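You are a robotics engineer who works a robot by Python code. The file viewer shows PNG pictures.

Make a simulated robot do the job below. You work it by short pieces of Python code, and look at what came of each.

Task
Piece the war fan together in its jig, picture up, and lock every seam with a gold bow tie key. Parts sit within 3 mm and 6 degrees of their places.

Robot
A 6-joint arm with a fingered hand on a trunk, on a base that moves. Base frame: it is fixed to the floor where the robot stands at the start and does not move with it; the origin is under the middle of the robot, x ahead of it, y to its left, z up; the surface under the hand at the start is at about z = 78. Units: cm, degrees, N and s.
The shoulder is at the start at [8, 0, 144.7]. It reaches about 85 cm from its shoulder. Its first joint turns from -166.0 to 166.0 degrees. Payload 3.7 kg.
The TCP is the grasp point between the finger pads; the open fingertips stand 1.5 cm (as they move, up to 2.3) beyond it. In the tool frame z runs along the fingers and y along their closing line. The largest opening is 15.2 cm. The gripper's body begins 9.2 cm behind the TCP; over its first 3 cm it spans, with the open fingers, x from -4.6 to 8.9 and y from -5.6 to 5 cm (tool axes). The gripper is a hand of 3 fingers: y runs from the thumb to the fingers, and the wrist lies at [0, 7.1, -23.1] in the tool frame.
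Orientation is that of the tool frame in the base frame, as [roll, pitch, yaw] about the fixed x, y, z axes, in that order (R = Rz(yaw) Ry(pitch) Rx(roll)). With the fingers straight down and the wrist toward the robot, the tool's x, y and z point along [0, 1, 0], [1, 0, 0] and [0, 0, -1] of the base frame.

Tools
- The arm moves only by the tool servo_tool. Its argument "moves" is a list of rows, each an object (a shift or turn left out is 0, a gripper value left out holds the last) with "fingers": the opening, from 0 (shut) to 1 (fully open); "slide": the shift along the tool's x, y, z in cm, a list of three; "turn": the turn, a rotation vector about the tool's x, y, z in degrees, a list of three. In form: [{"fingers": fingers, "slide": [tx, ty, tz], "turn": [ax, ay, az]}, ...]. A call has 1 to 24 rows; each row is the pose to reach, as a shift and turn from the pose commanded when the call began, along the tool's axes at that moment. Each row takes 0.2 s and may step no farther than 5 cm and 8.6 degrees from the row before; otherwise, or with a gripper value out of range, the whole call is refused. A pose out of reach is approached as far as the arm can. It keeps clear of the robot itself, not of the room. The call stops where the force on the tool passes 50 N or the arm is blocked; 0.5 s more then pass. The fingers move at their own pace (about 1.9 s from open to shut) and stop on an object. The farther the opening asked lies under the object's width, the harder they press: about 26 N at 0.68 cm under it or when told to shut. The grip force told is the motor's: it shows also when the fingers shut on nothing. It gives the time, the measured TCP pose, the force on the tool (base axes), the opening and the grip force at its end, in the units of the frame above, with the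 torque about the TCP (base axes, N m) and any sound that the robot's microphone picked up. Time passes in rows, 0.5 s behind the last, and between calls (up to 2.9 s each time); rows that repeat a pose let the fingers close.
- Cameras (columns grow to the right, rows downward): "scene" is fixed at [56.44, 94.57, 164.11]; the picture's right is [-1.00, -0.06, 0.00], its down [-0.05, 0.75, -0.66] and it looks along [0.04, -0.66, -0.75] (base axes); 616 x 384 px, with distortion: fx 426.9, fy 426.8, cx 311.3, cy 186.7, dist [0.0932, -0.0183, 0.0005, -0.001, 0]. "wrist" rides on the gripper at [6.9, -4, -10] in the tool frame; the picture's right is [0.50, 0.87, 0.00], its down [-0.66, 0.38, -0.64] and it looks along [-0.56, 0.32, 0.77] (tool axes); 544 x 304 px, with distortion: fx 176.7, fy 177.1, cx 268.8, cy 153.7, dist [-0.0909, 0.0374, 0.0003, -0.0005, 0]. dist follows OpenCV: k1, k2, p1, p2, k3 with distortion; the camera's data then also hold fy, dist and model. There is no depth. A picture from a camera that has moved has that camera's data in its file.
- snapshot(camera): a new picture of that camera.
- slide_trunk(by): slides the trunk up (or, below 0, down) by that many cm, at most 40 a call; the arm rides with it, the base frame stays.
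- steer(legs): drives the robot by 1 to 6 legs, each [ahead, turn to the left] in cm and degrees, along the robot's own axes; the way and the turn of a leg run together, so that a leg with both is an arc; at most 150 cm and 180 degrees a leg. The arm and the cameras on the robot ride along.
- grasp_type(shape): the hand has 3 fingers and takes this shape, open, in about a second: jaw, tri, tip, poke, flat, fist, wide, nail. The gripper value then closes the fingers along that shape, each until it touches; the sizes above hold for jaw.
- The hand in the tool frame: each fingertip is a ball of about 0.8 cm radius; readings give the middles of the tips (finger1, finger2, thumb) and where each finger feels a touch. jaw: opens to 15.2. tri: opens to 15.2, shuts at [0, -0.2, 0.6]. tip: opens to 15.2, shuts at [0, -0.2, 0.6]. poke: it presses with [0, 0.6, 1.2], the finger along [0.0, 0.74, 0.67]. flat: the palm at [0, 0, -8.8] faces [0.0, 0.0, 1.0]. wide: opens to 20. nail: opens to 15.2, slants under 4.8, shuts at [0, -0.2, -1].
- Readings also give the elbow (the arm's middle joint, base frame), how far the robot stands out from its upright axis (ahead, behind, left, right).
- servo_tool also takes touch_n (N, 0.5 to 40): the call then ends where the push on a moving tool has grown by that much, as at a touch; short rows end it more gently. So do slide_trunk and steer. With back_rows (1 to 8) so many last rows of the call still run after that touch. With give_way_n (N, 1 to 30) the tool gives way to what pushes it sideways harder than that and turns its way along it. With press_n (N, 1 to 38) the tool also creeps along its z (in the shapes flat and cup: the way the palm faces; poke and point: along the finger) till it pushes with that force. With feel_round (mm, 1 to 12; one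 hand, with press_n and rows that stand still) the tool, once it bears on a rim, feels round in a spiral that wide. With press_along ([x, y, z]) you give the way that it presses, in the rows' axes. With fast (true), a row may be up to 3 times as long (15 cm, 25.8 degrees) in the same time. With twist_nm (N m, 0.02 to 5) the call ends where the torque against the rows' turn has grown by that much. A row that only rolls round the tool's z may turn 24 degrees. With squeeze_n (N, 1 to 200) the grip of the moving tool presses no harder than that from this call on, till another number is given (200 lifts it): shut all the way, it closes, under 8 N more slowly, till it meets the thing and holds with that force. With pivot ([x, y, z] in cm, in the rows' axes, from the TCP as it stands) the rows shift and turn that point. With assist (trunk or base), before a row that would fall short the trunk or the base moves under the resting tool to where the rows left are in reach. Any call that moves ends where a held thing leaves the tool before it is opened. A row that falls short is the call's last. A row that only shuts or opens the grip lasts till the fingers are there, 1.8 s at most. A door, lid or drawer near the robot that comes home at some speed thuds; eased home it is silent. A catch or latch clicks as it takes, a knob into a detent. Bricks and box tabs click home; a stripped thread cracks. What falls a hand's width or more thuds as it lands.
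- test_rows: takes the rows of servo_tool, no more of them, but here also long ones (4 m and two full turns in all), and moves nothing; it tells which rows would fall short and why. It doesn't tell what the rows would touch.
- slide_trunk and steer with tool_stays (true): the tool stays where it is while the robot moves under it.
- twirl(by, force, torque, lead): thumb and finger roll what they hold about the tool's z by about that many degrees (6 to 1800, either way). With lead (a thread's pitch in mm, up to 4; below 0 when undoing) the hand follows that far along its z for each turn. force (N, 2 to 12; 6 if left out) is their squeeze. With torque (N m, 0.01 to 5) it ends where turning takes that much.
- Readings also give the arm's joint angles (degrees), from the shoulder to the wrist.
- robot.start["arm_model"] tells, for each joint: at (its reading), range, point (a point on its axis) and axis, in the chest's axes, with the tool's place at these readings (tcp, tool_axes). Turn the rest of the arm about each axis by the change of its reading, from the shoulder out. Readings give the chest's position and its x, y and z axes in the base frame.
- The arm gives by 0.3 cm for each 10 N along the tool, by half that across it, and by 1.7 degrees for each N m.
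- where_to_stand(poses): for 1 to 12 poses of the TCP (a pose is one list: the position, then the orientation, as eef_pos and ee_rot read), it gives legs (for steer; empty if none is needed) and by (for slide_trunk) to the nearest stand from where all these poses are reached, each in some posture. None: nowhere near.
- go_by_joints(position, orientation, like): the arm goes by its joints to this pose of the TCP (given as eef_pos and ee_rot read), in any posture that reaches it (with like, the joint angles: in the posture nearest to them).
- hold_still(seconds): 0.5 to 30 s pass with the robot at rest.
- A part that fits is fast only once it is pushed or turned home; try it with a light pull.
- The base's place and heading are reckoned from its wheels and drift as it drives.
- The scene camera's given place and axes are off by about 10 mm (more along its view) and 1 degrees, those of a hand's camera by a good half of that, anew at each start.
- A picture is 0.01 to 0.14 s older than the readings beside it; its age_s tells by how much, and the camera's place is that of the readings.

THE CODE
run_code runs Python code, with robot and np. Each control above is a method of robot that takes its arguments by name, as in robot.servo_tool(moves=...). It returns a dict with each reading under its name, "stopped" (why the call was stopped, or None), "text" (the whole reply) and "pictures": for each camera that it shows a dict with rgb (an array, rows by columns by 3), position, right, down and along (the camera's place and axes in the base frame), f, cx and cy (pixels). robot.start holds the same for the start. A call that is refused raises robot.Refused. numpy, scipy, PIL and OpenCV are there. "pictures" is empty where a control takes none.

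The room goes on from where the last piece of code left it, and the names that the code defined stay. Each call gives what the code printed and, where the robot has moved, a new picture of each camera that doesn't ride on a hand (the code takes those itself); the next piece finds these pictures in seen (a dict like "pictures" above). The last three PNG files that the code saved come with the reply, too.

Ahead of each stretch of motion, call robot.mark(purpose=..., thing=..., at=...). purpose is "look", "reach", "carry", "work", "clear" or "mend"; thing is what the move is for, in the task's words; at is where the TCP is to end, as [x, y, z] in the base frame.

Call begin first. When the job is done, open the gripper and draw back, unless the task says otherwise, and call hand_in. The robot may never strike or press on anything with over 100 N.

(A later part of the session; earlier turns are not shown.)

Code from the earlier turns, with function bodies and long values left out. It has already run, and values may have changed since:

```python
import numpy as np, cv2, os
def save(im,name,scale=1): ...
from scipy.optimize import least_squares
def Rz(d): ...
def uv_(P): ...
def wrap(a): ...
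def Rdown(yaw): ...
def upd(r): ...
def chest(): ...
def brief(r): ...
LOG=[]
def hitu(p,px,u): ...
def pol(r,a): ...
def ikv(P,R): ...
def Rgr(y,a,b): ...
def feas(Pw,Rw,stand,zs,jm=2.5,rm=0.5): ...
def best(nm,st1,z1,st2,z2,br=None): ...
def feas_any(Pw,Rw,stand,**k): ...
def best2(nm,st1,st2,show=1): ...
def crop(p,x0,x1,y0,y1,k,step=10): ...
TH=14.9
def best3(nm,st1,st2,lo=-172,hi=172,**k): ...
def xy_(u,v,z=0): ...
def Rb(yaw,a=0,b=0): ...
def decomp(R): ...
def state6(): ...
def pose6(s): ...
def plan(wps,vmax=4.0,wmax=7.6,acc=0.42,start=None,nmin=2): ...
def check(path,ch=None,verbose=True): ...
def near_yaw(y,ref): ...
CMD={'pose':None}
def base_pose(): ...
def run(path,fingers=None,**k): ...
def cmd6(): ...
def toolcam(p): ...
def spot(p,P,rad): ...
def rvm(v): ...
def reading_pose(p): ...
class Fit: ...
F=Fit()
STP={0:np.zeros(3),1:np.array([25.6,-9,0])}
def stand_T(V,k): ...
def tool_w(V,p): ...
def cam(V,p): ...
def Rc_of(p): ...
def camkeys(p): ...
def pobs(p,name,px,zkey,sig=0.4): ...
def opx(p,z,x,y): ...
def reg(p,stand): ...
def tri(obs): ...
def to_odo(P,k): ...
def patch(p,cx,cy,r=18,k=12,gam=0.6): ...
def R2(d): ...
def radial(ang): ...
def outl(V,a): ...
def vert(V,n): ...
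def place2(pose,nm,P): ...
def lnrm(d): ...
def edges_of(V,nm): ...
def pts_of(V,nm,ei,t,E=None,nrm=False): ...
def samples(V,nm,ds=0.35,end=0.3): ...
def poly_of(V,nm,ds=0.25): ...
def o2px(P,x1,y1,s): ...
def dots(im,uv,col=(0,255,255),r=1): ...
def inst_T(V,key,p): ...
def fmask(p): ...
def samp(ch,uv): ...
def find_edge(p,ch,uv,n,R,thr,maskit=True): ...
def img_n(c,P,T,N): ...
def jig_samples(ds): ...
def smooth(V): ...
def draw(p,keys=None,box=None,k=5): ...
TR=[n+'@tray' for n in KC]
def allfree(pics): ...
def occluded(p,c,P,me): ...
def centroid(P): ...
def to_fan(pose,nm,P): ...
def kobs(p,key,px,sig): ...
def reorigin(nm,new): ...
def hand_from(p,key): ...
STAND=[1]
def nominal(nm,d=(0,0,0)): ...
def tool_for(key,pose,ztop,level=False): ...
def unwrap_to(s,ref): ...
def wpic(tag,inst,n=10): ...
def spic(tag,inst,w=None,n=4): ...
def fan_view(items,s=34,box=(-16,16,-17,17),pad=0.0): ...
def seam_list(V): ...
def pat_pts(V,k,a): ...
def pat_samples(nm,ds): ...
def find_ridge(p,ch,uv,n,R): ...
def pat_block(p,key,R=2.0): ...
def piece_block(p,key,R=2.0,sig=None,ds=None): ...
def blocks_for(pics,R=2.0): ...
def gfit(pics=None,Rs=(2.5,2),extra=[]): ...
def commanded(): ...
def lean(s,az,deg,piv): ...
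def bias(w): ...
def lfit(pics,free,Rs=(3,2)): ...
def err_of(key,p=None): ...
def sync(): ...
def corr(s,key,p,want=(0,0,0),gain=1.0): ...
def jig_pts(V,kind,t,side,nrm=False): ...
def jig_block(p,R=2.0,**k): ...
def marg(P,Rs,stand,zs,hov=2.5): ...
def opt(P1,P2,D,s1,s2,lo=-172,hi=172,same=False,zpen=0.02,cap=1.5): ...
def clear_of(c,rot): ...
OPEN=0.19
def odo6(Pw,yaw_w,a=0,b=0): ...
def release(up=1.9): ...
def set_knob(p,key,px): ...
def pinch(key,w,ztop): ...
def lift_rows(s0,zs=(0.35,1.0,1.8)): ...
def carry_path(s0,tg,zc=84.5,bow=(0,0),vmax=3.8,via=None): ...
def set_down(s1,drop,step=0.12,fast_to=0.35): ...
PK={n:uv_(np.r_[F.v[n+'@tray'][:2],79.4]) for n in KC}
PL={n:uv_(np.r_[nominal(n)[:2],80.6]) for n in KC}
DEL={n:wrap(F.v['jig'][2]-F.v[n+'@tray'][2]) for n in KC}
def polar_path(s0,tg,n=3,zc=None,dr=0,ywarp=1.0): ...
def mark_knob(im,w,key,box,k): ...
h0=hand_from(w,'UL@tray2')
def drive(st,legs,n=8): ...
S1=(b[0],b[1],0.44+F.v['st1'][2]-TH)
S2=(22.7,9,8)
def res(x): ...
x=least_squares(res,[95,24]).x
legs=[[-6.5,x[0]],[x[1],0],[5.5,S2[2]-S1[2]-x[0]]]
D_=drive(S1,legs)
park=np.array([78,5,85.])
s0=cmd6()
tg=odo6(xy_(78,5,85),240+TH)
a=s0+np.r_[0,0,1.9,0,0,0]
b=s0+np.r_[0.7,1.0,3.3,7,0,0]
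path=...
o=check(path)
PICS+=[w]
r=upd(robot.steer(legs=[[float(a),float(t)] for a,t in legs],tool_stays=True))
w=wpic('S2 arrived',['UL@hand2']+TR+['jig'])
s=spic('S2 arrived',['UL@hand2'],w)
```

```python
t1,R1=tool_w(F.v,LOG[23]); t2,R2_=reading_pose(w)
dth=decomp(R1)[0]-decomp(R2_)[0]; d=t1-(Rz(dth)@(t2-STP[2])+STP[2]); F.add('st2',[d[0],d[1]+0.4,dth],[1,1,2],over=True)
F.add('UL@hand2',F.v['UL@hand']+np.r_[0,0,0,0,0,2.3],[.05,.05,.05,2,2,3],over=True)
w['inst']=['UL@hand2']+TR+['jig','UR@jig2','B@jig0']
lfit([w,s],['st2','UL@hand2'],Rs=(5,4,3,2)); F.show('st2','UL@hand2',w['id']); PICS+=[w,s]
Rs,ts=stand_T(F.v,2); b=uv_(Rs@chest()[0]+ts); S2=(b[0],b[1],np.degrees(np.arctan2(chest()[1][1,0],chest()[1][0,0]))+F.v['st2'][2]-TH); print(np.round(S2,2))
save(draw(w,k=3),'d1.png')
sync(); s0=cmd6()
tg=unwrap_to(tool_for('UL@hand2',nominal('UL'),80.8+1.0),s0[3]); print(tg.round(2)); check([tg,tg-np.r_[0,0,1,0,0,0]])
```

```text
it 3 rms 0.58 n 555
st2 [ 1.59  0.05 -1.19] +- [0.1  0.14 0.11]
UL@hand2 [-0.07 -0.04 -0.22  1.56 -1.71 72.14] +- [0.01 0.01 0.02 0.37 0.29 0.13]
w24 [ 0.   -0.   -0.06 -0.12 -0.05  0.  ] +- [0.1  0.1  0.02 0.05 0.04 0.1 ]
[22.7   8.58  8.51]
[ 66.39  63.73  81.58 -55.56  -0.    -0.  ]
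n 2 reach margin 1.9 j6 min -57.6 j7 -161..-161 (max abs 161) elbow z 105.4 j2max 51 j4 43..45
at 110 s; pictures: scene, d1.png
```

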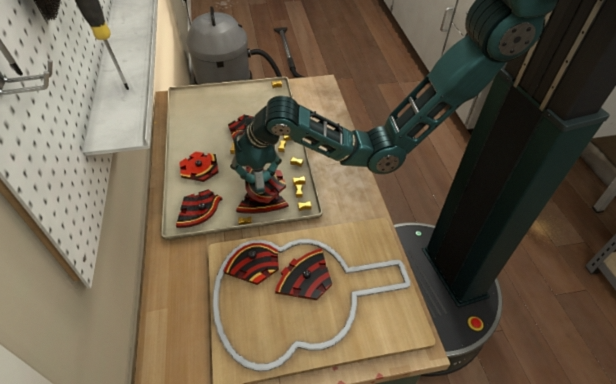

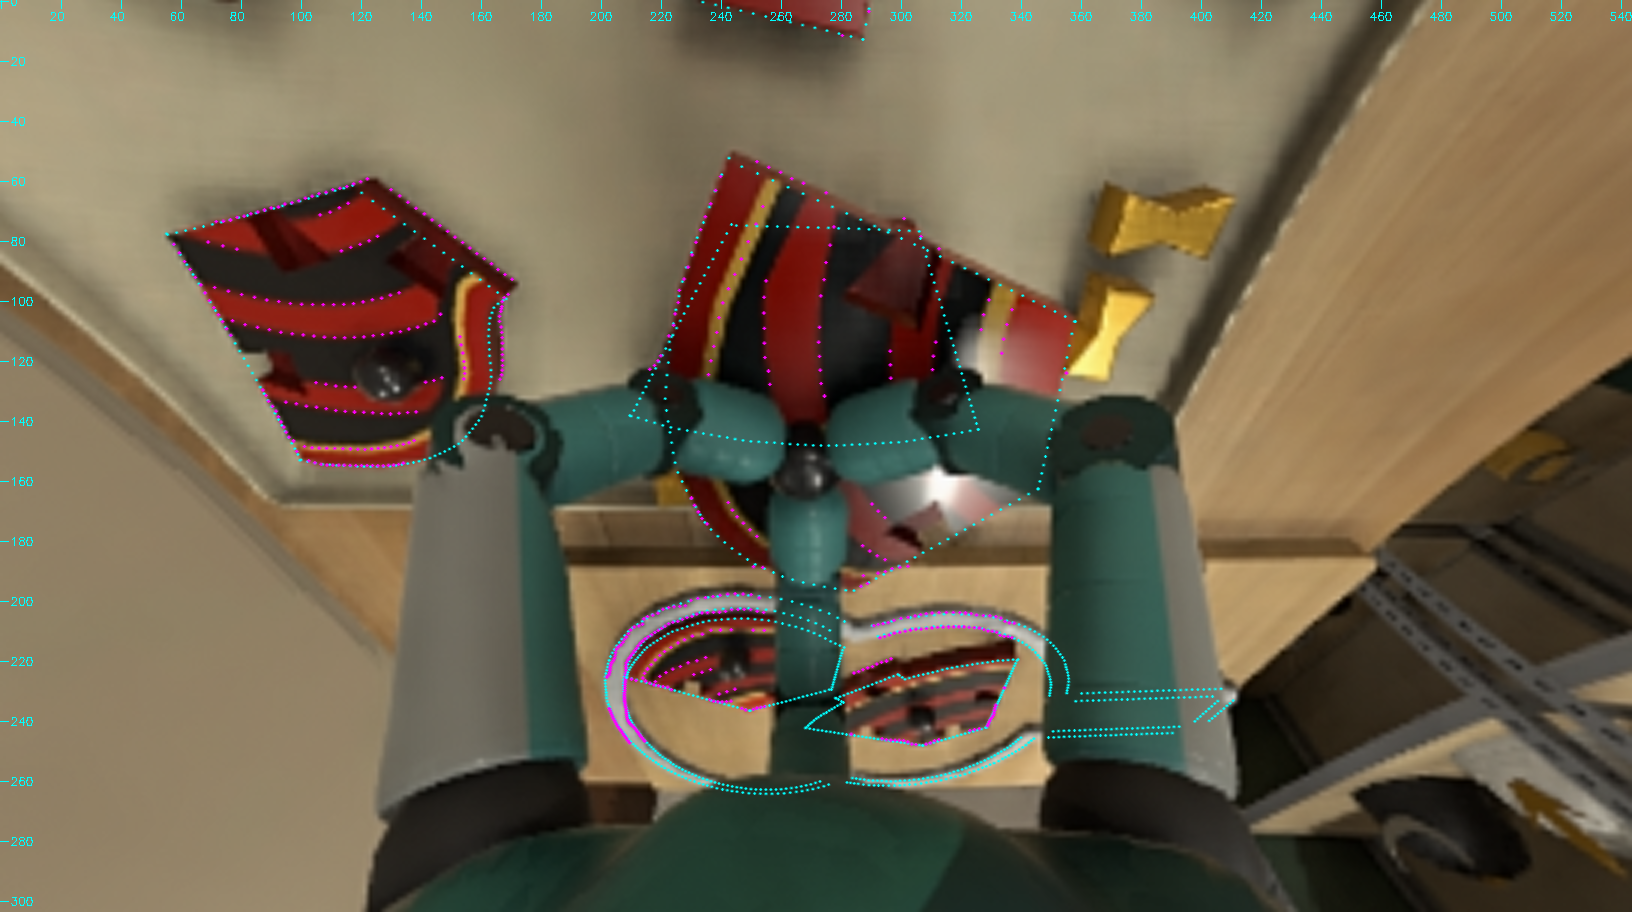

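```python
tg=unwrap_to(tool_for('UL@hand2',nominal('UL'),80.8+0.85,True),s0[3])
pre=tg+np.r_[0.3,-3,1.9,-3,0,0]
path=plan(polar_path(s0,pre,2,84.5,0)+[pre,tg],vmax=3.8,start=s0,acc=0.4); o=check(path)
r=run(path)
F.add('UL@hand3',F.v['UL@hand2'],[.05,.05,.05,2,2,2],over=True)
JIG=['jig','UR@jig2','B@jig0']
w=wpic('UL over',['UL@hand3']+JIG); s=spic('UL over',['UL@hand3'],w); PICS+=[w,s]
lfit([w,s],['UL@hand3'],Rs=(4,3,2)); F.show('UL@hand3',w['id']); print(err_of('UL@hand3',w))
save(draw(w,k=3),'d1.png')
```

```text
n 13 reach margin 1.5 j6 min -89.7 j7 -158..-161 (max abs 162) elbow z 95.5 j2max 53 j4 40..99
{'stopped': None, 'time': 113.3, 'eef_pos': [66.45, 63.72, 81.35], 'ee_rot': [178.4, -2.0, -55.4], 'wrist_force': [0.9, 1.0, -0.5], 'torque': [-0.05, 0.0, 0.01], 'gripper_width': 1.38, 'grip_force': 5.3, 'joint angles': [-26.1, 53.5, 0.0, 39.4, -13.7, -56.8, -160.7]}
it 2 rms 0.69 n 452
UL@hand3 [-0.08 -0.05 -0.15  0.9  -2.36 72.44] +- [0.01 0.01 0.02 0.32 0.25 0.13]
w25 [-0.01  0.01  0.04 -0.   -0.   -0.08] +- [0.01 0.01 0.01 0.05 0.05 0.03]
[ 0.01  0.06  0.28 81.41  0.84  0.06]
at 113 s; pictures: scene, d1.png
```

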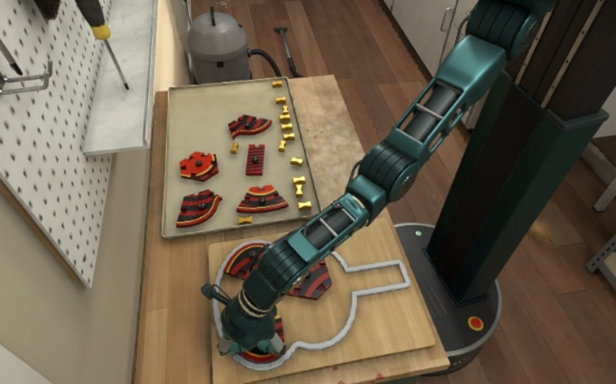

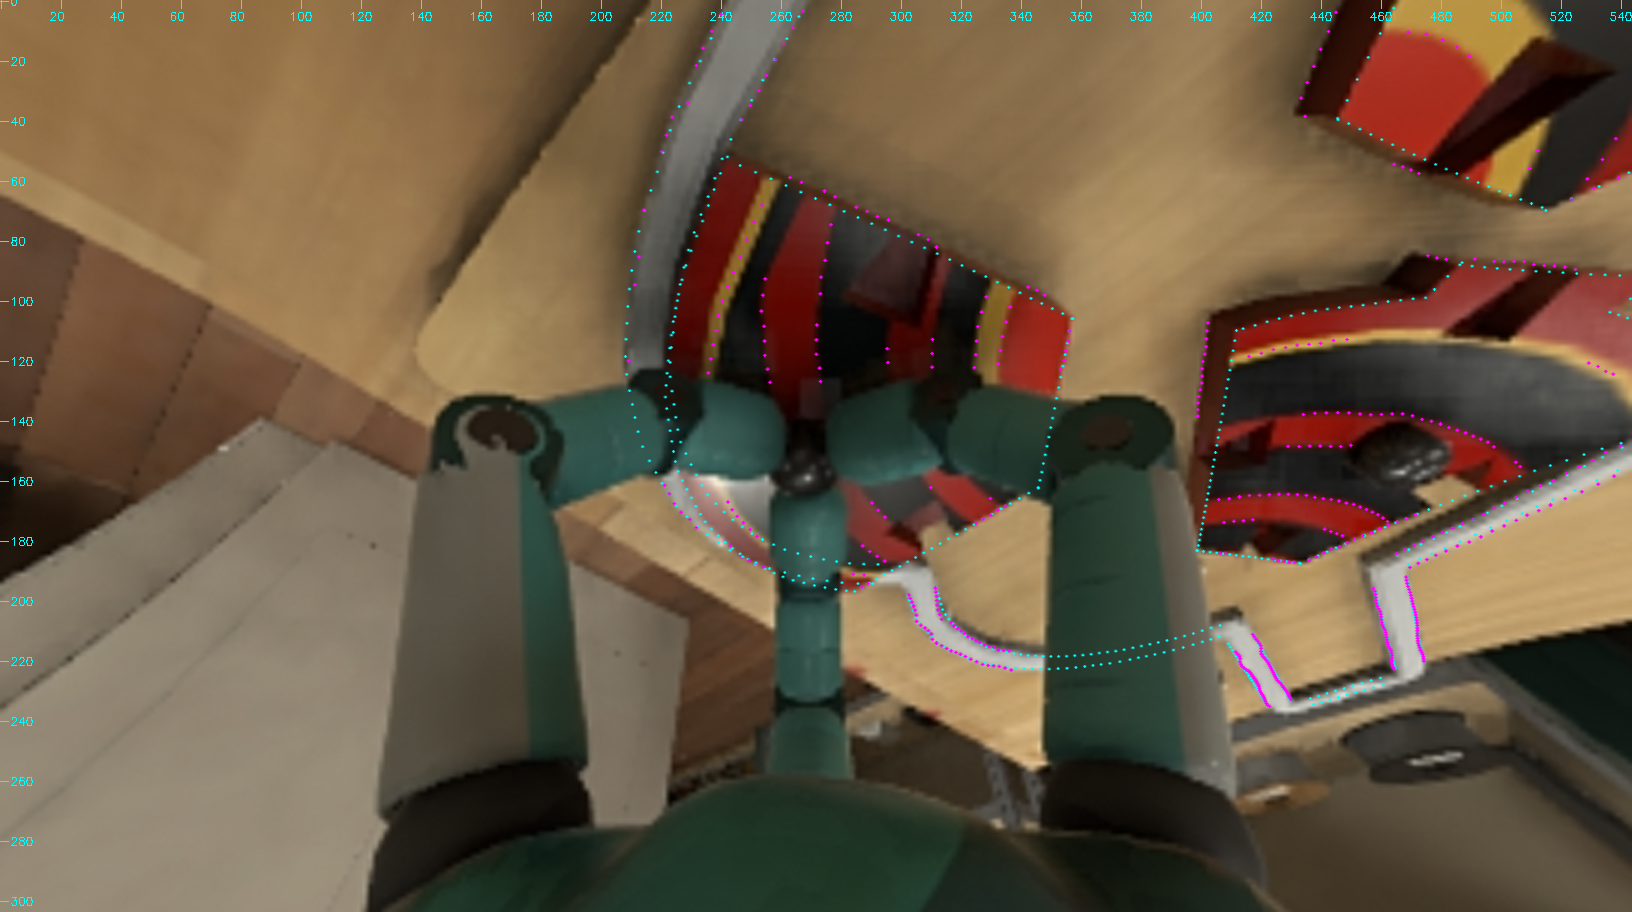

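```python
def put(key,w,want,tag):
    nm=key.split('@')[0]; e=err_of(key,w); sync(); s1=corr(cmd6(),key,w,want)
    r=set_down(s1,e[3]-F.v['zj'][0]-F.v['h'][0])
    k2=nm+'@handZ%d'%len(LOG); F.add(k2,F.v[key],[.06,.06,.06,2,2,2],over=True)
    w2=wpic(tag,[k2]+JIG); lfit([w2],[k2]); e=err_of(k2,w2); print(tag,e,r.get('touch')); return w2,k2
w,k2=put('UL@hand3',w,(0.02,0.03,0),'UL down'); save(draw(w,box=(150,440,20,240),k=5),'d1.png')
```

```text
n 9 reach margin 1.1 j6 min -56.0 j7 -160..-159 (max abs 160) elbow z 107.0 j2max 54 j4 35..38
{'stopped': "stopped in row 9: the force on the tool changed by as much as was asked; the commanded pose now lies on the row's line, as far along as the tool got", 'time': 115.7, 'eef_pos': [66.44, 63.65, 80.76], 'ee_rot': [178.4, -1.7, -55.9], 'wrist_force': [0.1, -0.2, 1.2], 'torque': [0.04, -0.03, 0.0], 'gripper_width': 1.45, 'grip_force': 4.8, 'joint angles': [-26.2, 53.7, 0.0, 37.4, -14.4, -55.0, -159.5]}
it 3 rms 0.66 n 447
UL down [ 0.06  0.04  0.07 80.8  -0.07 -0.12] [[0.69, 0.37, -0.94], [-0.69, 0.39, -0.94], [0.03, -1.05, -0.88]]
at 116 s; pictures: scene, d1.png
```

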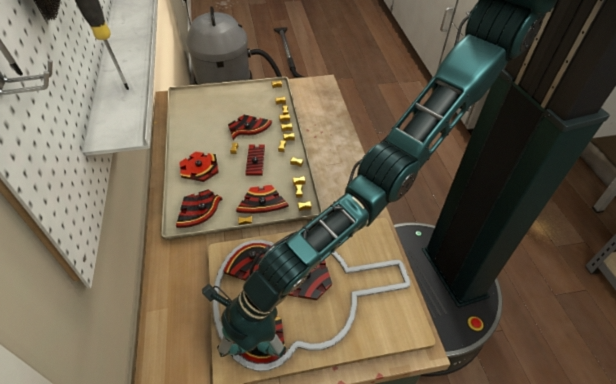

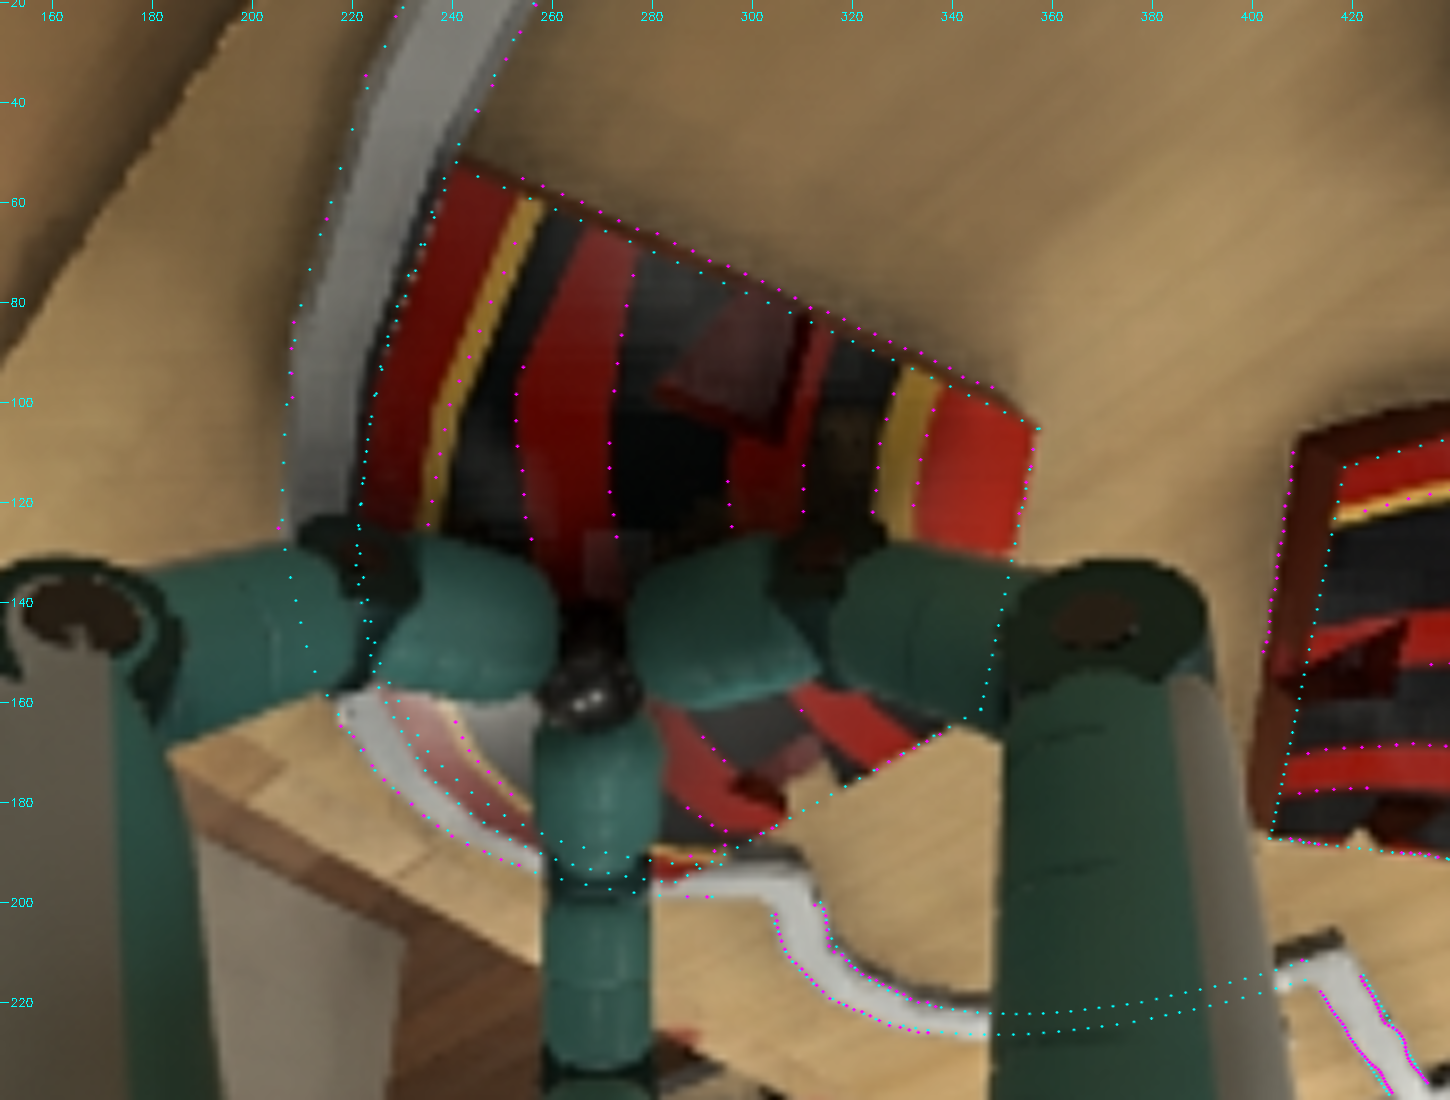

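```python
PICS+=[w]; F.add('UL@jig1',nominal('UL',(0.06,0.04,0.07)),[.2,.2,2],over=True); w['inst']=['UL@jig1']+JIG
def opt2(P1,P2,D,st,yr,zs1,zs2=None,lmax=2.0,hov1=2.1,hov2=1.6,lo=-172,hi=172,lpen=0.15,zpen=0.02,cap=1.5):
    L=[(0,0)]+[(t*np.cos(a),t*np.sin(a)) for t in np.arange(0.75,lmax+.01,0.625) for a in np.radians(np.arange(0,360,30))]
    Gs=np.array([(y,a,b) for y in yr for a,b in L]); Rs_=np.array([Rgr(*g) for g in Gs]); lt=np.hypot(Gs[:,1],Gs[:,2]); best=None
    A={z:marg(P1,Rs_,st,z,hov1) for z in zs1}; B={z:marg(P2,Rz(D)@Rs_,st,z,hov2) for z in (zs1 if zs2 is None else zs2)}
    for za in A:
        for zb in ([za] if zs2 is None else B):
            m=np.minimum(A[za][0],B[zb][0]); q1,q2=A[za][1],B[zb][1]
            sc=np.where((np.abs(q1-q2)<200)&(q1>lo)&(q1<hi)&(q2>lo)&(q2<hi),np.minimum(m,cap)+0.01*m-lpen*lt-zpen*abs(za-zb),-99); i=sc.argmax()
            if best is None or sc[i]>best[0]: best=(sc[i],Gs[i],za,zb,m[i],q1[i],q2[i])
    print('g',best[1].round(1),'z',best[2],best[3],'m %.2f j7 %d>%d'%best[4:]); return best
PK['B']=uv_(np.r_[F.v['B@jig0'][:2],80.6]); PL['B']=uv_(np.r_[nominal('B')[:2],80.6]); DEL['B']=wrap(F.v['jig'][2]-F.v['B@jig0'][2])
bB=opt2(PK['B'],PL['B'],DEL['B'],S2,np.arange(276,300,1.),np.arange(134,147,1.),hi=0,lmax=2.7)
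for n in ('T','LR','LL','C','H'):
    PK[n]=uv_(np.r_[F.v[n+'@tray'][:2],79.4]); PL[n]=uv_(np.r_[nominal(n)[:2],80.6]); DEL[n]=wrap(F.v['jig'][2]-F.v[n+'@tray'][2]); print(n)
    for kw in (dict(lo=0),dict(hi=0)):
        opt2(PK[n],PL[n],DEL[n],S2,np.arange(0,360,3.),np.arange(108,146,2.),hov1=3.5,hov2=3,**kw)
    if n in('T','LR'): opt2(PK[n],PL[n],DEL[n],S2,np.arange(0,360,3.),np.arange(108,146,2.),np.arange(108,146,2.),hov1=3.5,hov2=3,lo=0)
```

```text
g [289.   -1.2  -0.7] z 139.0 139.0 m 0.88 j7 -168>-29
T
g [27.   0.6 -0.4] z 132.0 132.0 m 0.08 j7 55>169
g [255.   -1.   -1.7] z 108.0 108.0 m -3.95 j7 -171>-56
g [30.  -1.2  0.7] z 134.0 128.0 m 0.85 j7 49>168
LR
g [270.    1.2  -0.7] z 132.0 132.0 m -1.36 j7 171>72
g [147.   -1.   -1.7] z 108.0 108.0 m -4.53 j7 -62>-171
g [279.   0.   0.] z 124.0 140.0 m 1.41 j7 162>51
LL
g [333.   -1.    1.7] z 114.0 114.0 m 1.07 j7 84>166
g [222.   0.   0.] z 126.0 126.0 m 2.47 j7 -161>-82
C
g [264.    1.4   0. ] z 116.0 116.0 m 1.23 j7 165>164
g [231.    1.7  -1. ] z 116.0 116.0 m 1.02 j7 -150>-166
H
g [273.   0.   0.] z 134.0 134.0 m 6.41 j7 147>115
g [192.   0.   0.] z 132.0 132.0 m 5.00 j7 -111>-152
at 116 s; pictures: none, as the robot has not moved
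```

```python
def let_go(thing,trunk_to=None):
    rel=release(); 
    robot.mark(purpose='clear',thing=thing,at=[float(x) for x in rel[-1][:3]])
    if trunk_to is None: return run(rel,fingers=OPEN)
    r=run(np.vstack([rel[:3],rel[2:3]+np.r_[0,0,0.2,0,0,0]]),fingers=OPEN); assert r['gripper_width']>2.5
    r=upd(robot.slide_trunk(by=float(trunk_to-chest()[0][2]))); CMD['pose']=None; brief(r); return r
r=let_go('upper left piece of the war fan',139.2)
JIG+=['UL@jig1']
w=wpic('UL placed',JIG); PICS+=[w]; F.add('UL@jig2',F.v['UL@jig1'],[.15,.15,1.5],over=True); JIG[-1]='UL@jig2'; w['inst']=list(JIG); lfit([w],['UL@jig2']); print(err_of('UL@jig2'))
save(draw(w,k=3),'d1.png')
sync(); s0=cmd6(); g=bB[1]
hv=unwrap_to(odo6(np.r_[F.v['B@jig0'][:2],82.6],g[0]+TH,g[1],g[2]),s0[3])
pre=hv+np.r_[1.0,2.0,2.2,-0.5,0,0]
path=plan([(s0+pre)/2+np.r_[0,0,0,-1,0,0],pre,hv],vmax=4.2,start=s0,acc=0.5); o=check(path)
assert np.abs(o[:,6]).max()<170.5 and o[:,7].min()>0.4
robot.mark(purpose='reach',thing='bottom piece of the war fan',at=[float(hv[0]),float(hv[1]),80.6])
r=run(path)
w=wpic('B hover2',JIG); s=spic('B hover2',JIG); PICS+=[w,s]; lfit([w],['B@jig0']); F.show('B@jig0',w['id']); save(mark_knob(draw(w,k=3),w,'B@jig0',(0,0,0,0),3),'d2.png')
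```

```text
{'stopped': None, 'time': 117.8, 'eef_pos': [66.43, 63.78, 80.82], 'ee_rot': [178.4, -1.9, -56.0], 'wrist_force': [0.3, -0.2, -0.1], 'torque': [-0.01, -0.02, -0.01], 'gripper_width': 2.7, 'grip_force': 0.1, 'joint angles': [-26.2, 53.6, 0.0, 38.4, -14.2, -56.0, -159.7]}
{'stopped': None, 'time': 120.3, 'eef_pos': [66.41, 63.73, 95.68], 'ee_rot': [178.4, -1.9, -56.0], 'wrist_force': [-0.6, -0.3, -1.1], 'torque': [0.0, -0.04, -0.01], 'gripper_width': 2.7, 'grip_force': 0.0, 'joint angles': [-26.2, 53.7, 0.0, 38.4, -14.2, -56.0, -159.7]}
it 2 rms 0.63 n 450
[ 0.03  0.04  0.05 80.8   0.    0.  ]
n 7 reach margin 2.3 j6 min -62.8 j7 -160..-169 (max abs 169) elbow z 106.9 j2max 49 j4 45..81
{'stopped': None, 'time': 122.1, 'eef_pos': [58.02, 48.48, 82.42], 'ee_rot': [179.1, 0.7, -55.2], 'wrist_force': [0.5, -0.5, -0.5], 'torque': [-0.01, -0.01, 0.01], 'gripper_width': 2.7, 'grip_force': 0.0, 'joint angles': [-20.0, 14.5, 0.0, 80.8, -6.7, -56.6, -168.2]}
it 2 rms 0.6 n 433
B@jig0 [ 60.29  47.58 145.67] +- [0.01 0.01 0.13]
w28 [-0.03 -0.03  0.05 -0.11 -0.09 -0.03] +- [0.01 0.01 0.01 0.04 0.04 0.04]
knob px 269.3 137.4
at 122 s; pictures: scene, d1.png, d2.png
```

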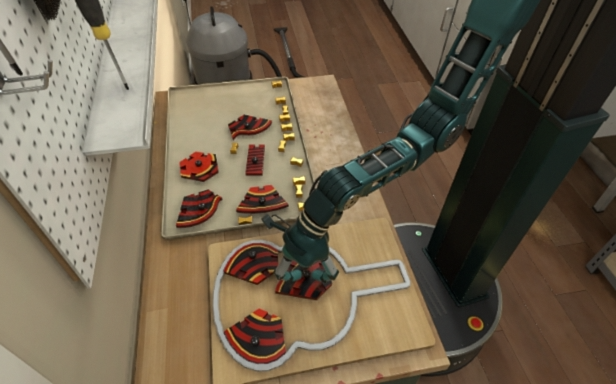

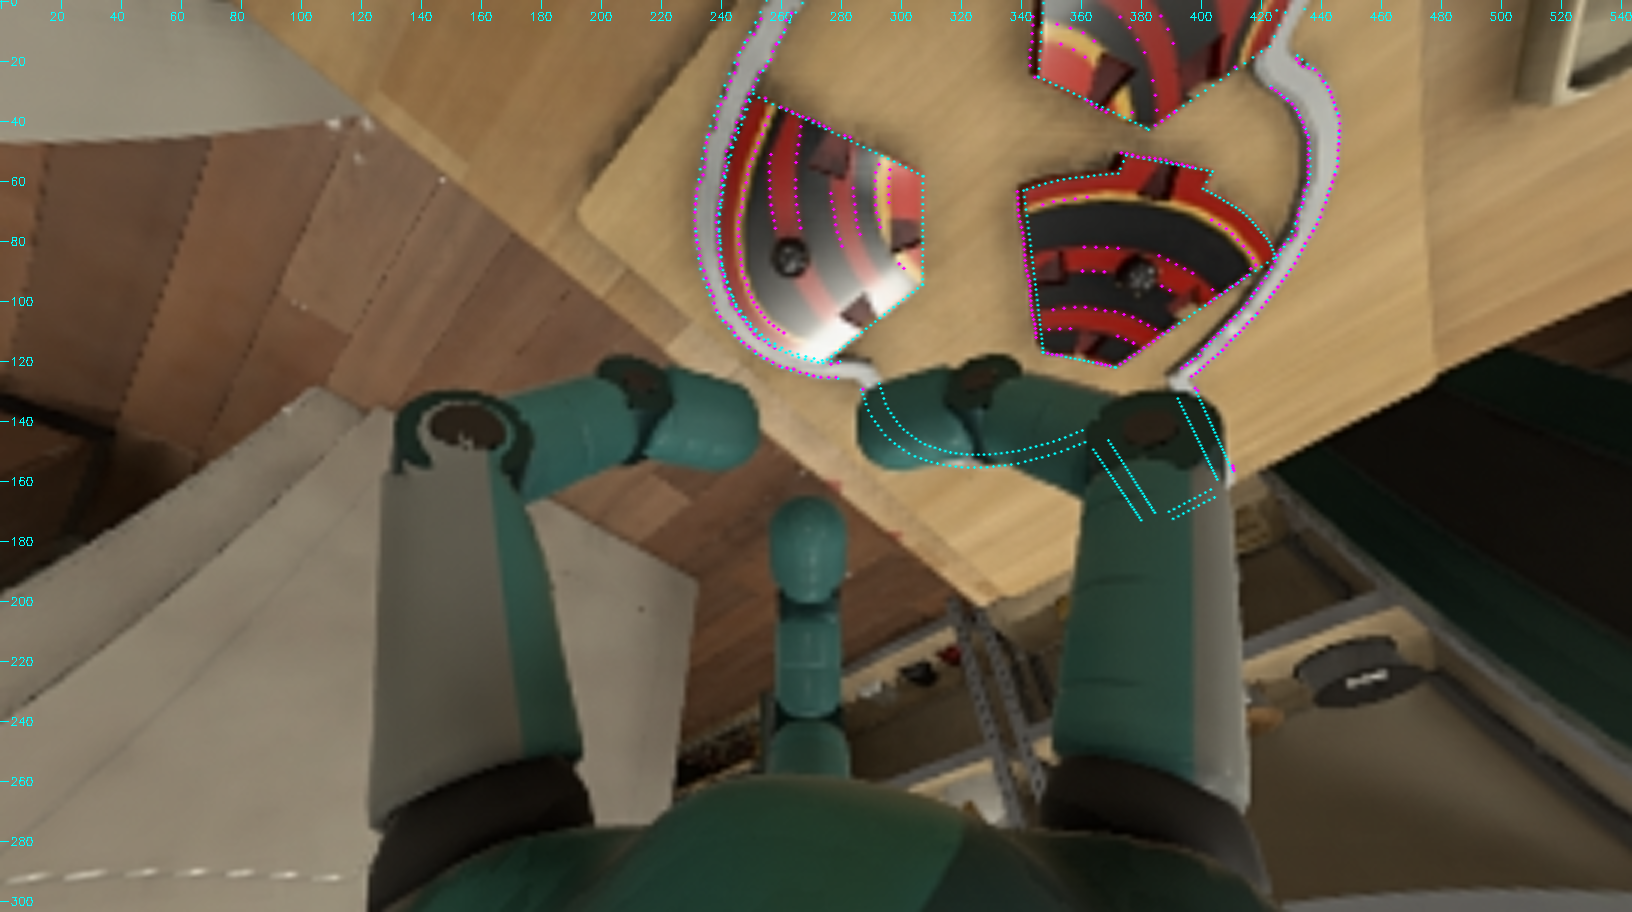

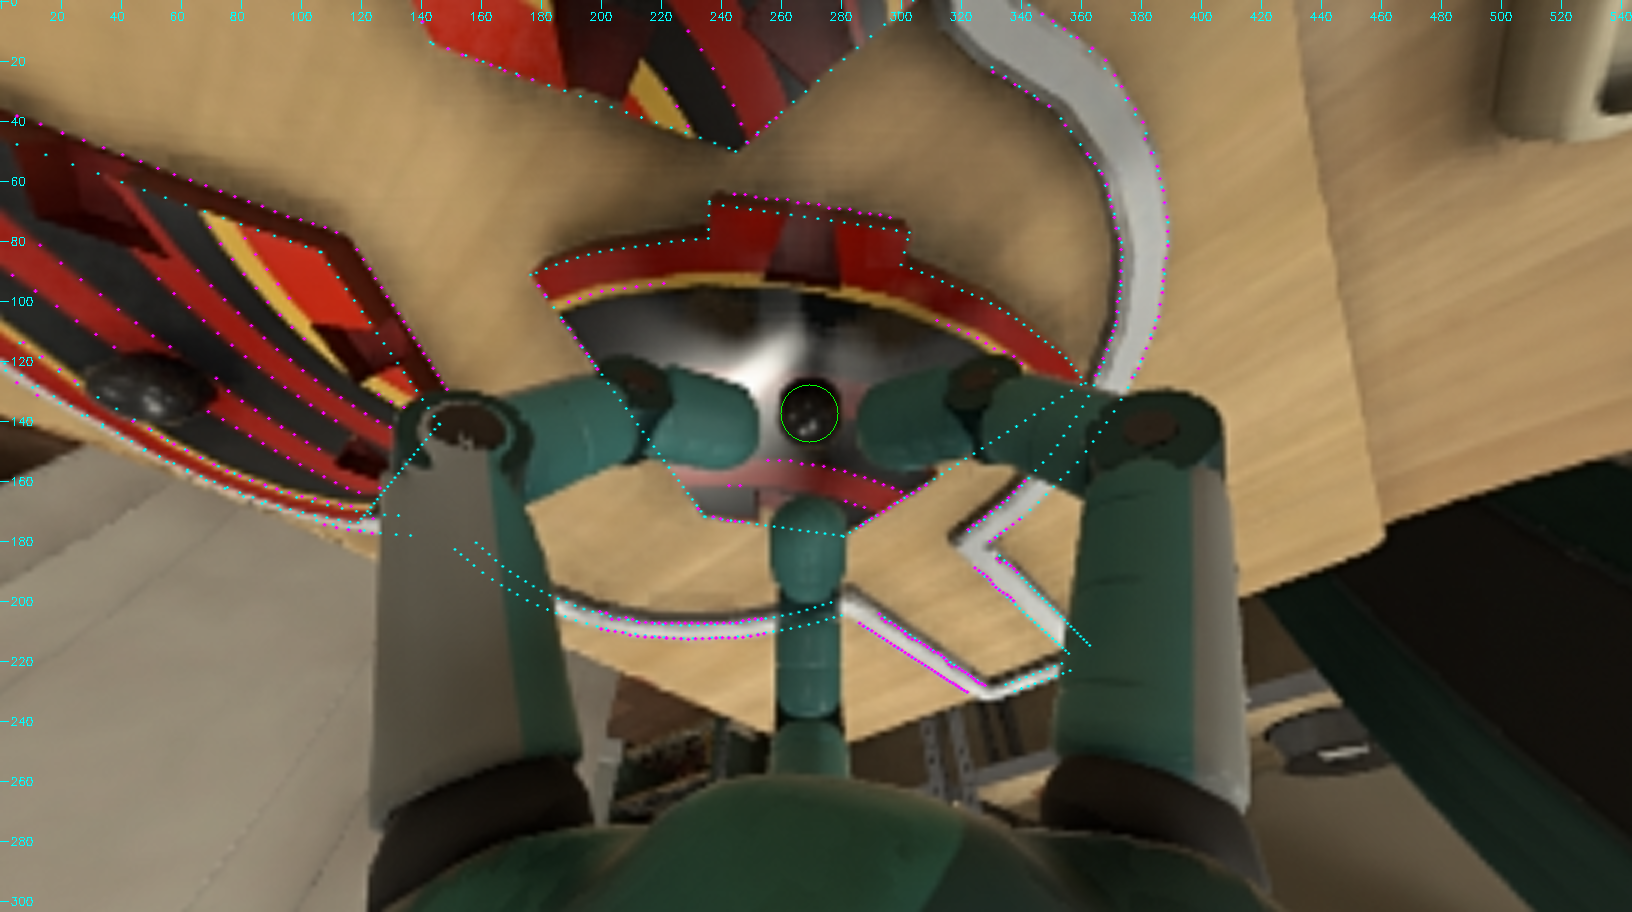

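```python
ZJT=F.v['zj'][0]+F.v['h'][0]
r=pinch('B@jig0',w,ZJT)
JIG.remove('B@jig0'); F.add('B@jig0b',F.v['B@jig0'],[.2,.2,2],over=True)
w=wpic('B grip2',['B@jig0b']+JIG); lfit([w],['B@jig0b']); h0=hand_from(w,'B@jig0b'); print(h0.round(2))
F.add('B@hand2',h0,[.06,.06,.06,2,2,2],over=True)
sync(); s0=cmd6()
tg=tool_for('B@hand2',nominal('B'),ZJT+0.8,True); tg[3]=s0[3]-((s0[3]-tg[3])%360); print(s0.round(1),tg.round(1))
a=s0+np.r_[0,0,1.6,-1,0,0]; m=(s0+tg)/2; m[2]=s0[2]+1.9; e=tg+np.r_[0.6,0.1,0.7,14,0,0]
path=np.vstack([lift_rows(s0)[:2],plan([a,m,e,tg],vmax=3,wmax=7.2,start=s0+np.r_[0,0,1.0,0,0,0],acc=0.4)]); o=check(path); check([tg-np.r_[0,0,0.9,0,0,0]]); print(o[:,[5,6,7]].round(1).T)
```

```text
shift [ 0.05 -0.14 -1.88]
n 9 reach margin 8.4 j6 min -55.9 j7 -168..-168 (max abs 168) elbow z 106.9 j2max 15 j4 75..80
{'stopped': "stopped in row 9: the force on the tool changed by as much as was asked; the commanded pose now lies on the row's line, as far along as the tool got", 'time': 124.3, 'eef_pos': [58.1, 48.25, 80.67], 'ee_rot': [179.1, 0.7, -54.7], 'wrist_force': [0.3, 0.4, 1.1], 'torque': [0.02, -0.02, 0.02], 'gripper_width': 2.85, 'grip_force': 0.0, 'joint angles': [-19.7, 14.6, 0.0, 76.5, -6.5, -52.5, -168.6]}
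{'stopped': None, 'time': 127.0, 'eef_pos': [58.09, 48.19, 80.57], 'ee_rot': [179.1, 0.7, -54.7], 'wrist_force': [0.5, 0.1, 2.3], 'torque': [0.03, -0.01, 0.02], 'gripper_width': 1.64, 'grip_force': 4.9, 'joint angles': [-19.7, 14.6, 0.0, 76.2, -6.5, -52.2, -168.5]}
[[1.32, 0.73, -1.12], [-1.24, 0.63, -1.0], [0.0, -1.55, -1.18]] [[0.78, 0.45, -0.98], [-0.87, 0.54, -0.92], [0.11, -1.2, -0.8]]
it 2 rms 0.64 n 403
[   0.01   -0.     -0.28    0.87    0.54 -158.61]
[ 58.1  48.3  80.4 -54.7  -0.9  -0.7] [  52.7   50.6   81.3 -184.8   -0.9   -0.5]
n 23 reach margin 1.1 j6 min -108.9 j7 -168..-30 (max abs 169) elbow z 106.8 j2max 39 j4 36..79
n 1 reach margin 0.6 j6 min -105.0 j7 -29..-29 (max abs 29) elbow z 115.5 j2max 41 j4 30..30
[[ -52.5  -53.9  -55.5  -56.5  -58.5  -61.2  -64.5  -68.2  -72.2  -76.3  -80.5  -84.6  -88.6  -92.3  -95.8  -99.  -101.8 -104.3 -106.3 -108.1 -108.9 -108.9 -108.9]
 [-168.4 -168.6 -166.4 -160.2 -151.  -141.8 -133.2 -125.1 -117.4 -110.2 -103.3  -96.7  -90.2  -83.8  -77.3  -70.7  -64.   -57.3  -50.5  -43.8  -37.1  -32.6  -30.3]
 [   8.7    9.2    9.6    9.5    9.5    9.3    9.1    8.7    8.3    7.9    7.4    6.8    6.2    5.5    4.9    4.2    3.5    2.9    2.4    2.     1.6    1.3    1.1]]
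at 127 s; pictures: scene
```

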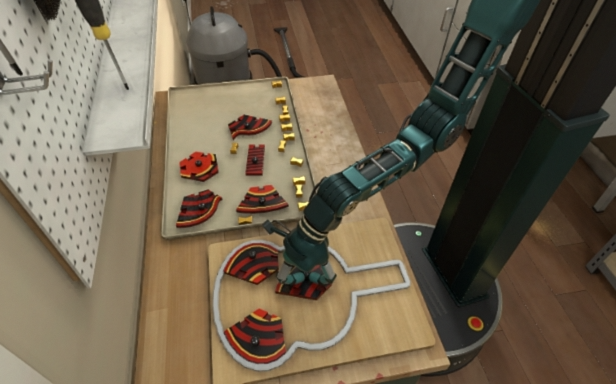

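```python
robot.mark(purpose='carry',thing='bottom piece of the war fan',at=[float(tg[0]),float(tg[1]),80.6])
r=run(path)
def over(key_old,tag,box=None):
    nm=key_old.split('@')[0]; k=nm+'@hand%d'%(100+len(LOG)); F.add(k,F.v[key_old],[.05,.05,.05,2,2,3],over=True)
    w=wpic(tag,[k]+JIG); s=spic(tag,[k],w); PICS.append(w)
    lfit([w,s],[k],Rs=(4,3,2)); F.show(k,w['id']); print(tag,err_of(k,w)); save(draw(w,k=3),'d1.png'); return w,k
w,k=over('B@hand2','B over')
```

```text
{'stopped': None, 'time': 132.0, 'eef_pos': [52.71, 50.51, 81.57], 'ee_rot': [179.3, 0.2, 175.1], 'wrist_force': [0.7, 0.0, -1.1], 'torque': [0.01, 0.01, 0.02], 'gripper_width': 1.52, 'grip_force': 5.3, 'joint angles': [-30.5, 38.8, 0.0, 36.7, -19.7, -109.6, -30.9]}
it 2 rms 0.67 n 379
B@hand130 [   0.04    0.06   -0.23    1.93    0.81 -160.54] +- [0.01 0.01 0.03 0.26 0.28 0.22]
w30 [-0.15 -0.07 -0.04  0.06  0.13 -0.07] +- [0.01 0.01 0.01 0.05 0.05 0.03]
B over [-0.13  0.05 -2.12 81.69  0.87  1.01]
at 132 s; pictures: scene, d1.png
```

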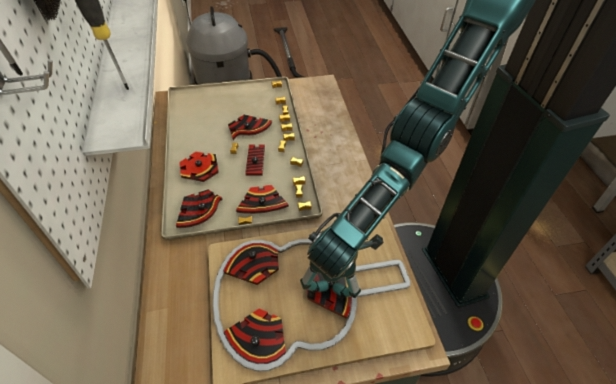

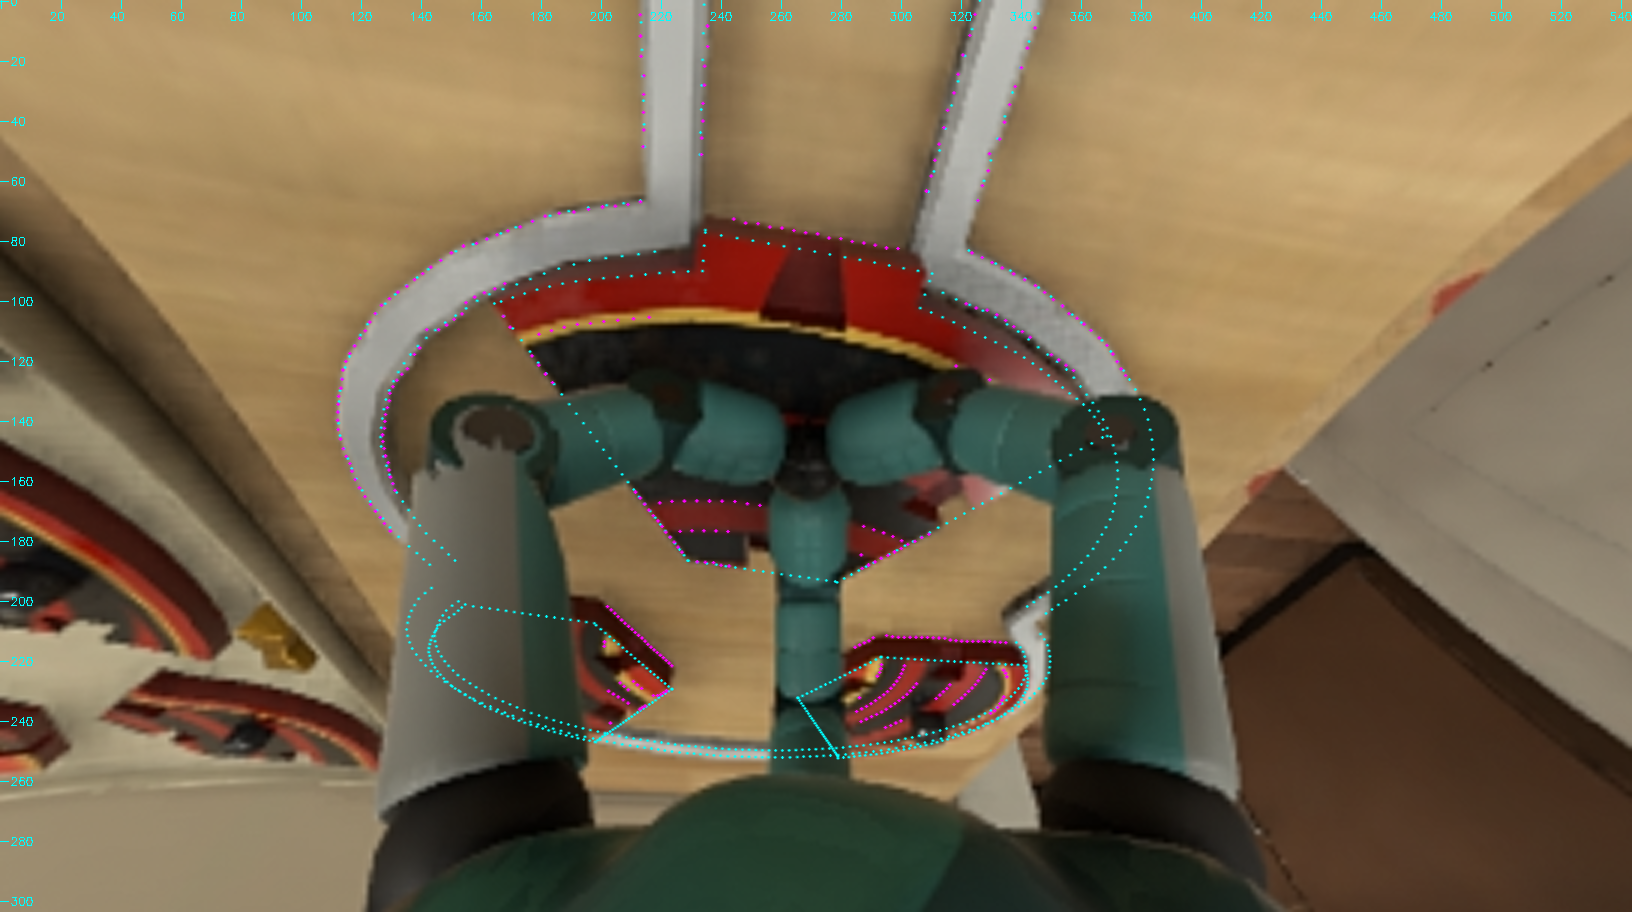

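```python
def set_down(s1,drop,step=0.12,fast_to=0.3):
    dz=[0.08,0.22]+list(np.arange(0.45,drop-fast_to+0.01,0.25)); dz+=list(np.arange(dz[-1]+step,drop+0.5,step))
    path=np.array([s1+np.r_[0,0,-d,0,0,0] for d in dz]); check(path); return run(path,touch_n=2.5)
w,k2=put(k,w,(-0.03,0,0),'B down'); save(draw(w,box=(130,420,40,260),k=5),'d1.png')
```

```text
n 10 reach margin 0.5 j6 min -108.6 j7 -32..-30 (max abs 32) elbow z 114.5 j2max 41 j4 29..37
{'stopped': "stopped in row 7: the force on the tool changed by as much as was asked; the commanded pose now lies on the row's line, as far along as the tool got", 'time': 133.8, 'eef_pos': [52.69, 50.63, 80.75], 'ee_rot': [179.3, 0.2, 177.0], 'wrist_force': [0.2, 0.2, -0.7], 'torque': [-0.01, -0.02, 0.04], 'gripper_width': 1.51, 'grip_force': 4.6, 'joint angles': [-30.7, 39.7, 0.0, 33.3, -20.5, -106.8, -31.6]}
it 3 rms 0.66 n 306
B down [-0.04 -0.02 -0.23 81.08  0.53  0.84] [[0.67, 0.47, -1.02], [-0.79, 0.34, -1.0], [0.17, -0.9, -1.1]]
at 134 s; pictures: scene, d1.png
```

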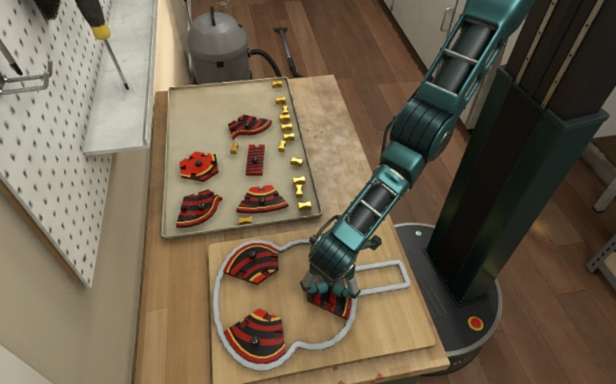

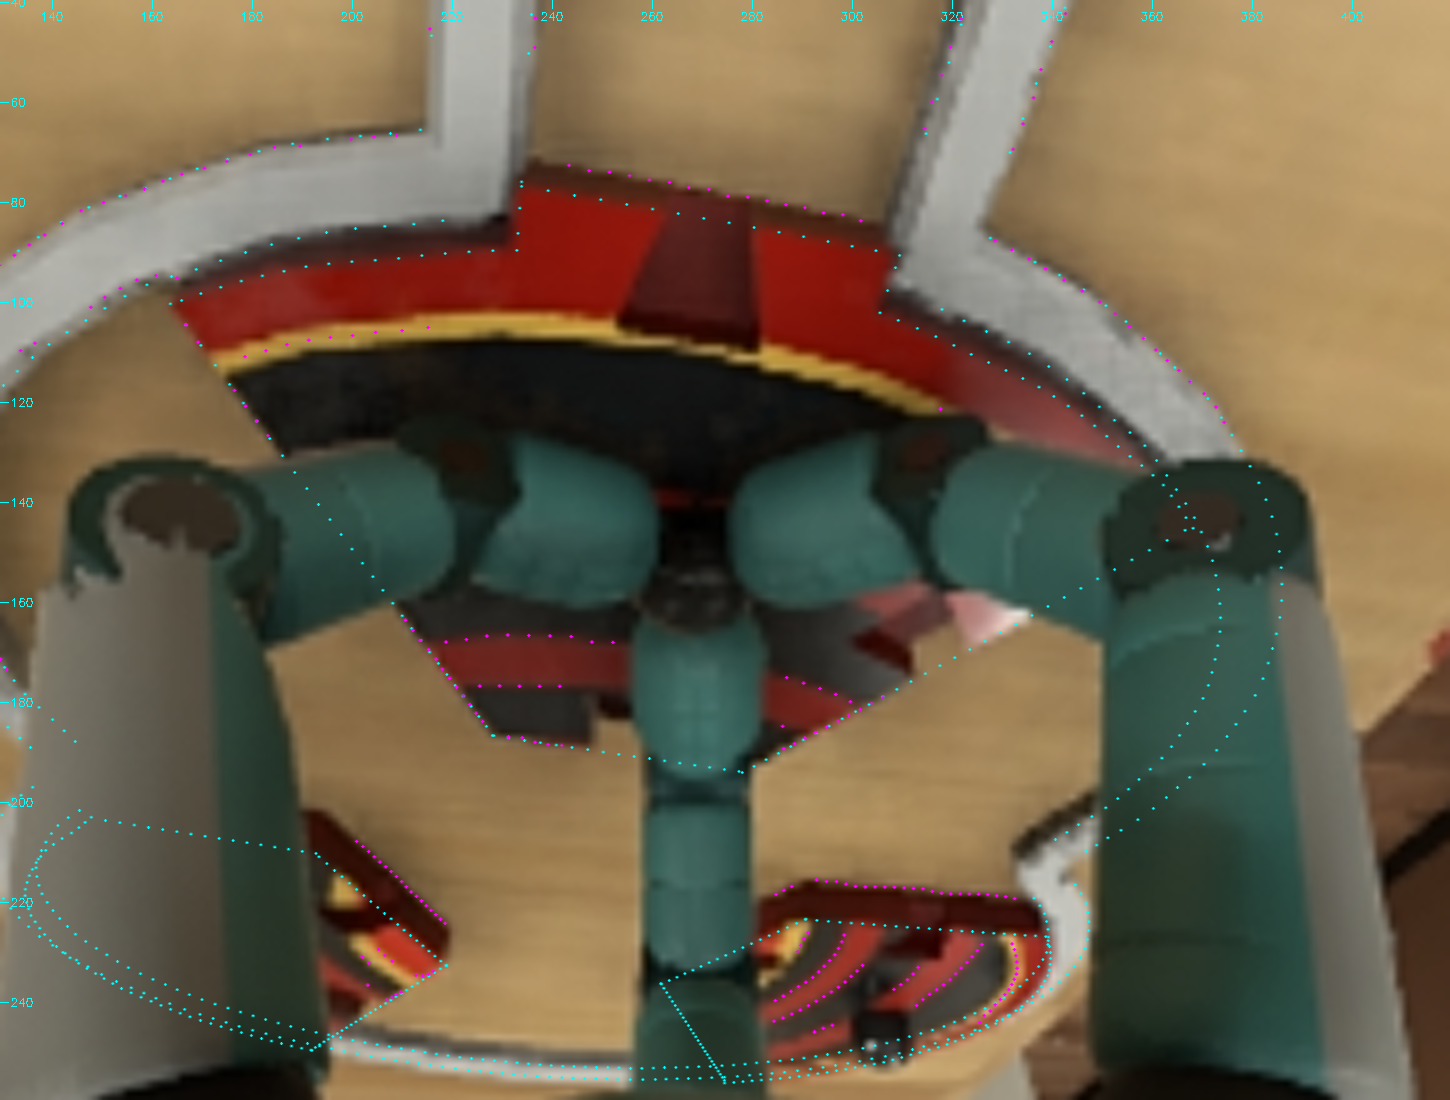

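```python
def finish_down(key,w,want,tag,extra=0.35):
    e=err_of(key,w); sync(); s1=corr(cmd6(),key,w,want,0.8); drop=e[3]-F.v['zj'][0]-F.v['h'][0]
    path=np.array([s1+np.r_[0,0,-d,0,0,0] for d in np.arange(0.08,max(drop,0)+extra,0.1)]); check(path); r=run(path,touch_n=3)
    k2=key.split('@')[0]+'@handZ%d'%len(LOG); F.add(k2,F.v[key],[.06,.06,.06,2,2,2],over=True)
    w2=wpic(tag,[k2]+JIG); lfit([w2],[k2]); print(tag,err_of(k2,w2),r.get('touch')); return w2,k2
w,k2=finish_down(k2,w,(-0.03,0,0),'B down2')
```

```text
n 6 reach margin 0.4 j6 min -105.7 j7 -31..-30 (max abs 31) elbow z 115.3 j2max 42 j4 28..32
{'stopped': "stopped in row 5: the force on the tool changed by as much as was asked; the commanded pose now lies on the row's line, as far along as the tool got", 'time': 135.4, 'eef_pos': [52.75, 50.69, 80.55], 'ee_rot': [179.2, 0.1, 177.1], 'wrist_force': [0.5, 0.6, 0.8], 'torque': [-0.01, -0.01, -0.01], 'gripper_width': 1.52, 'grip_force': 5.0, 'joint angles': [-30.7, 40.3, 0.0, 31.7, -20.4, -105.7, -31.2]}
it 3 rms 0.69 n 285
B down2 [ 0.02  0.01 -0.04 80.84  0.22  0.32] [[0.72, 0.47, -0.96], [-0.81, 0.35, -1.03], [0.13, -0.89, -1.09]]
at 135 s; pictures: scene
```

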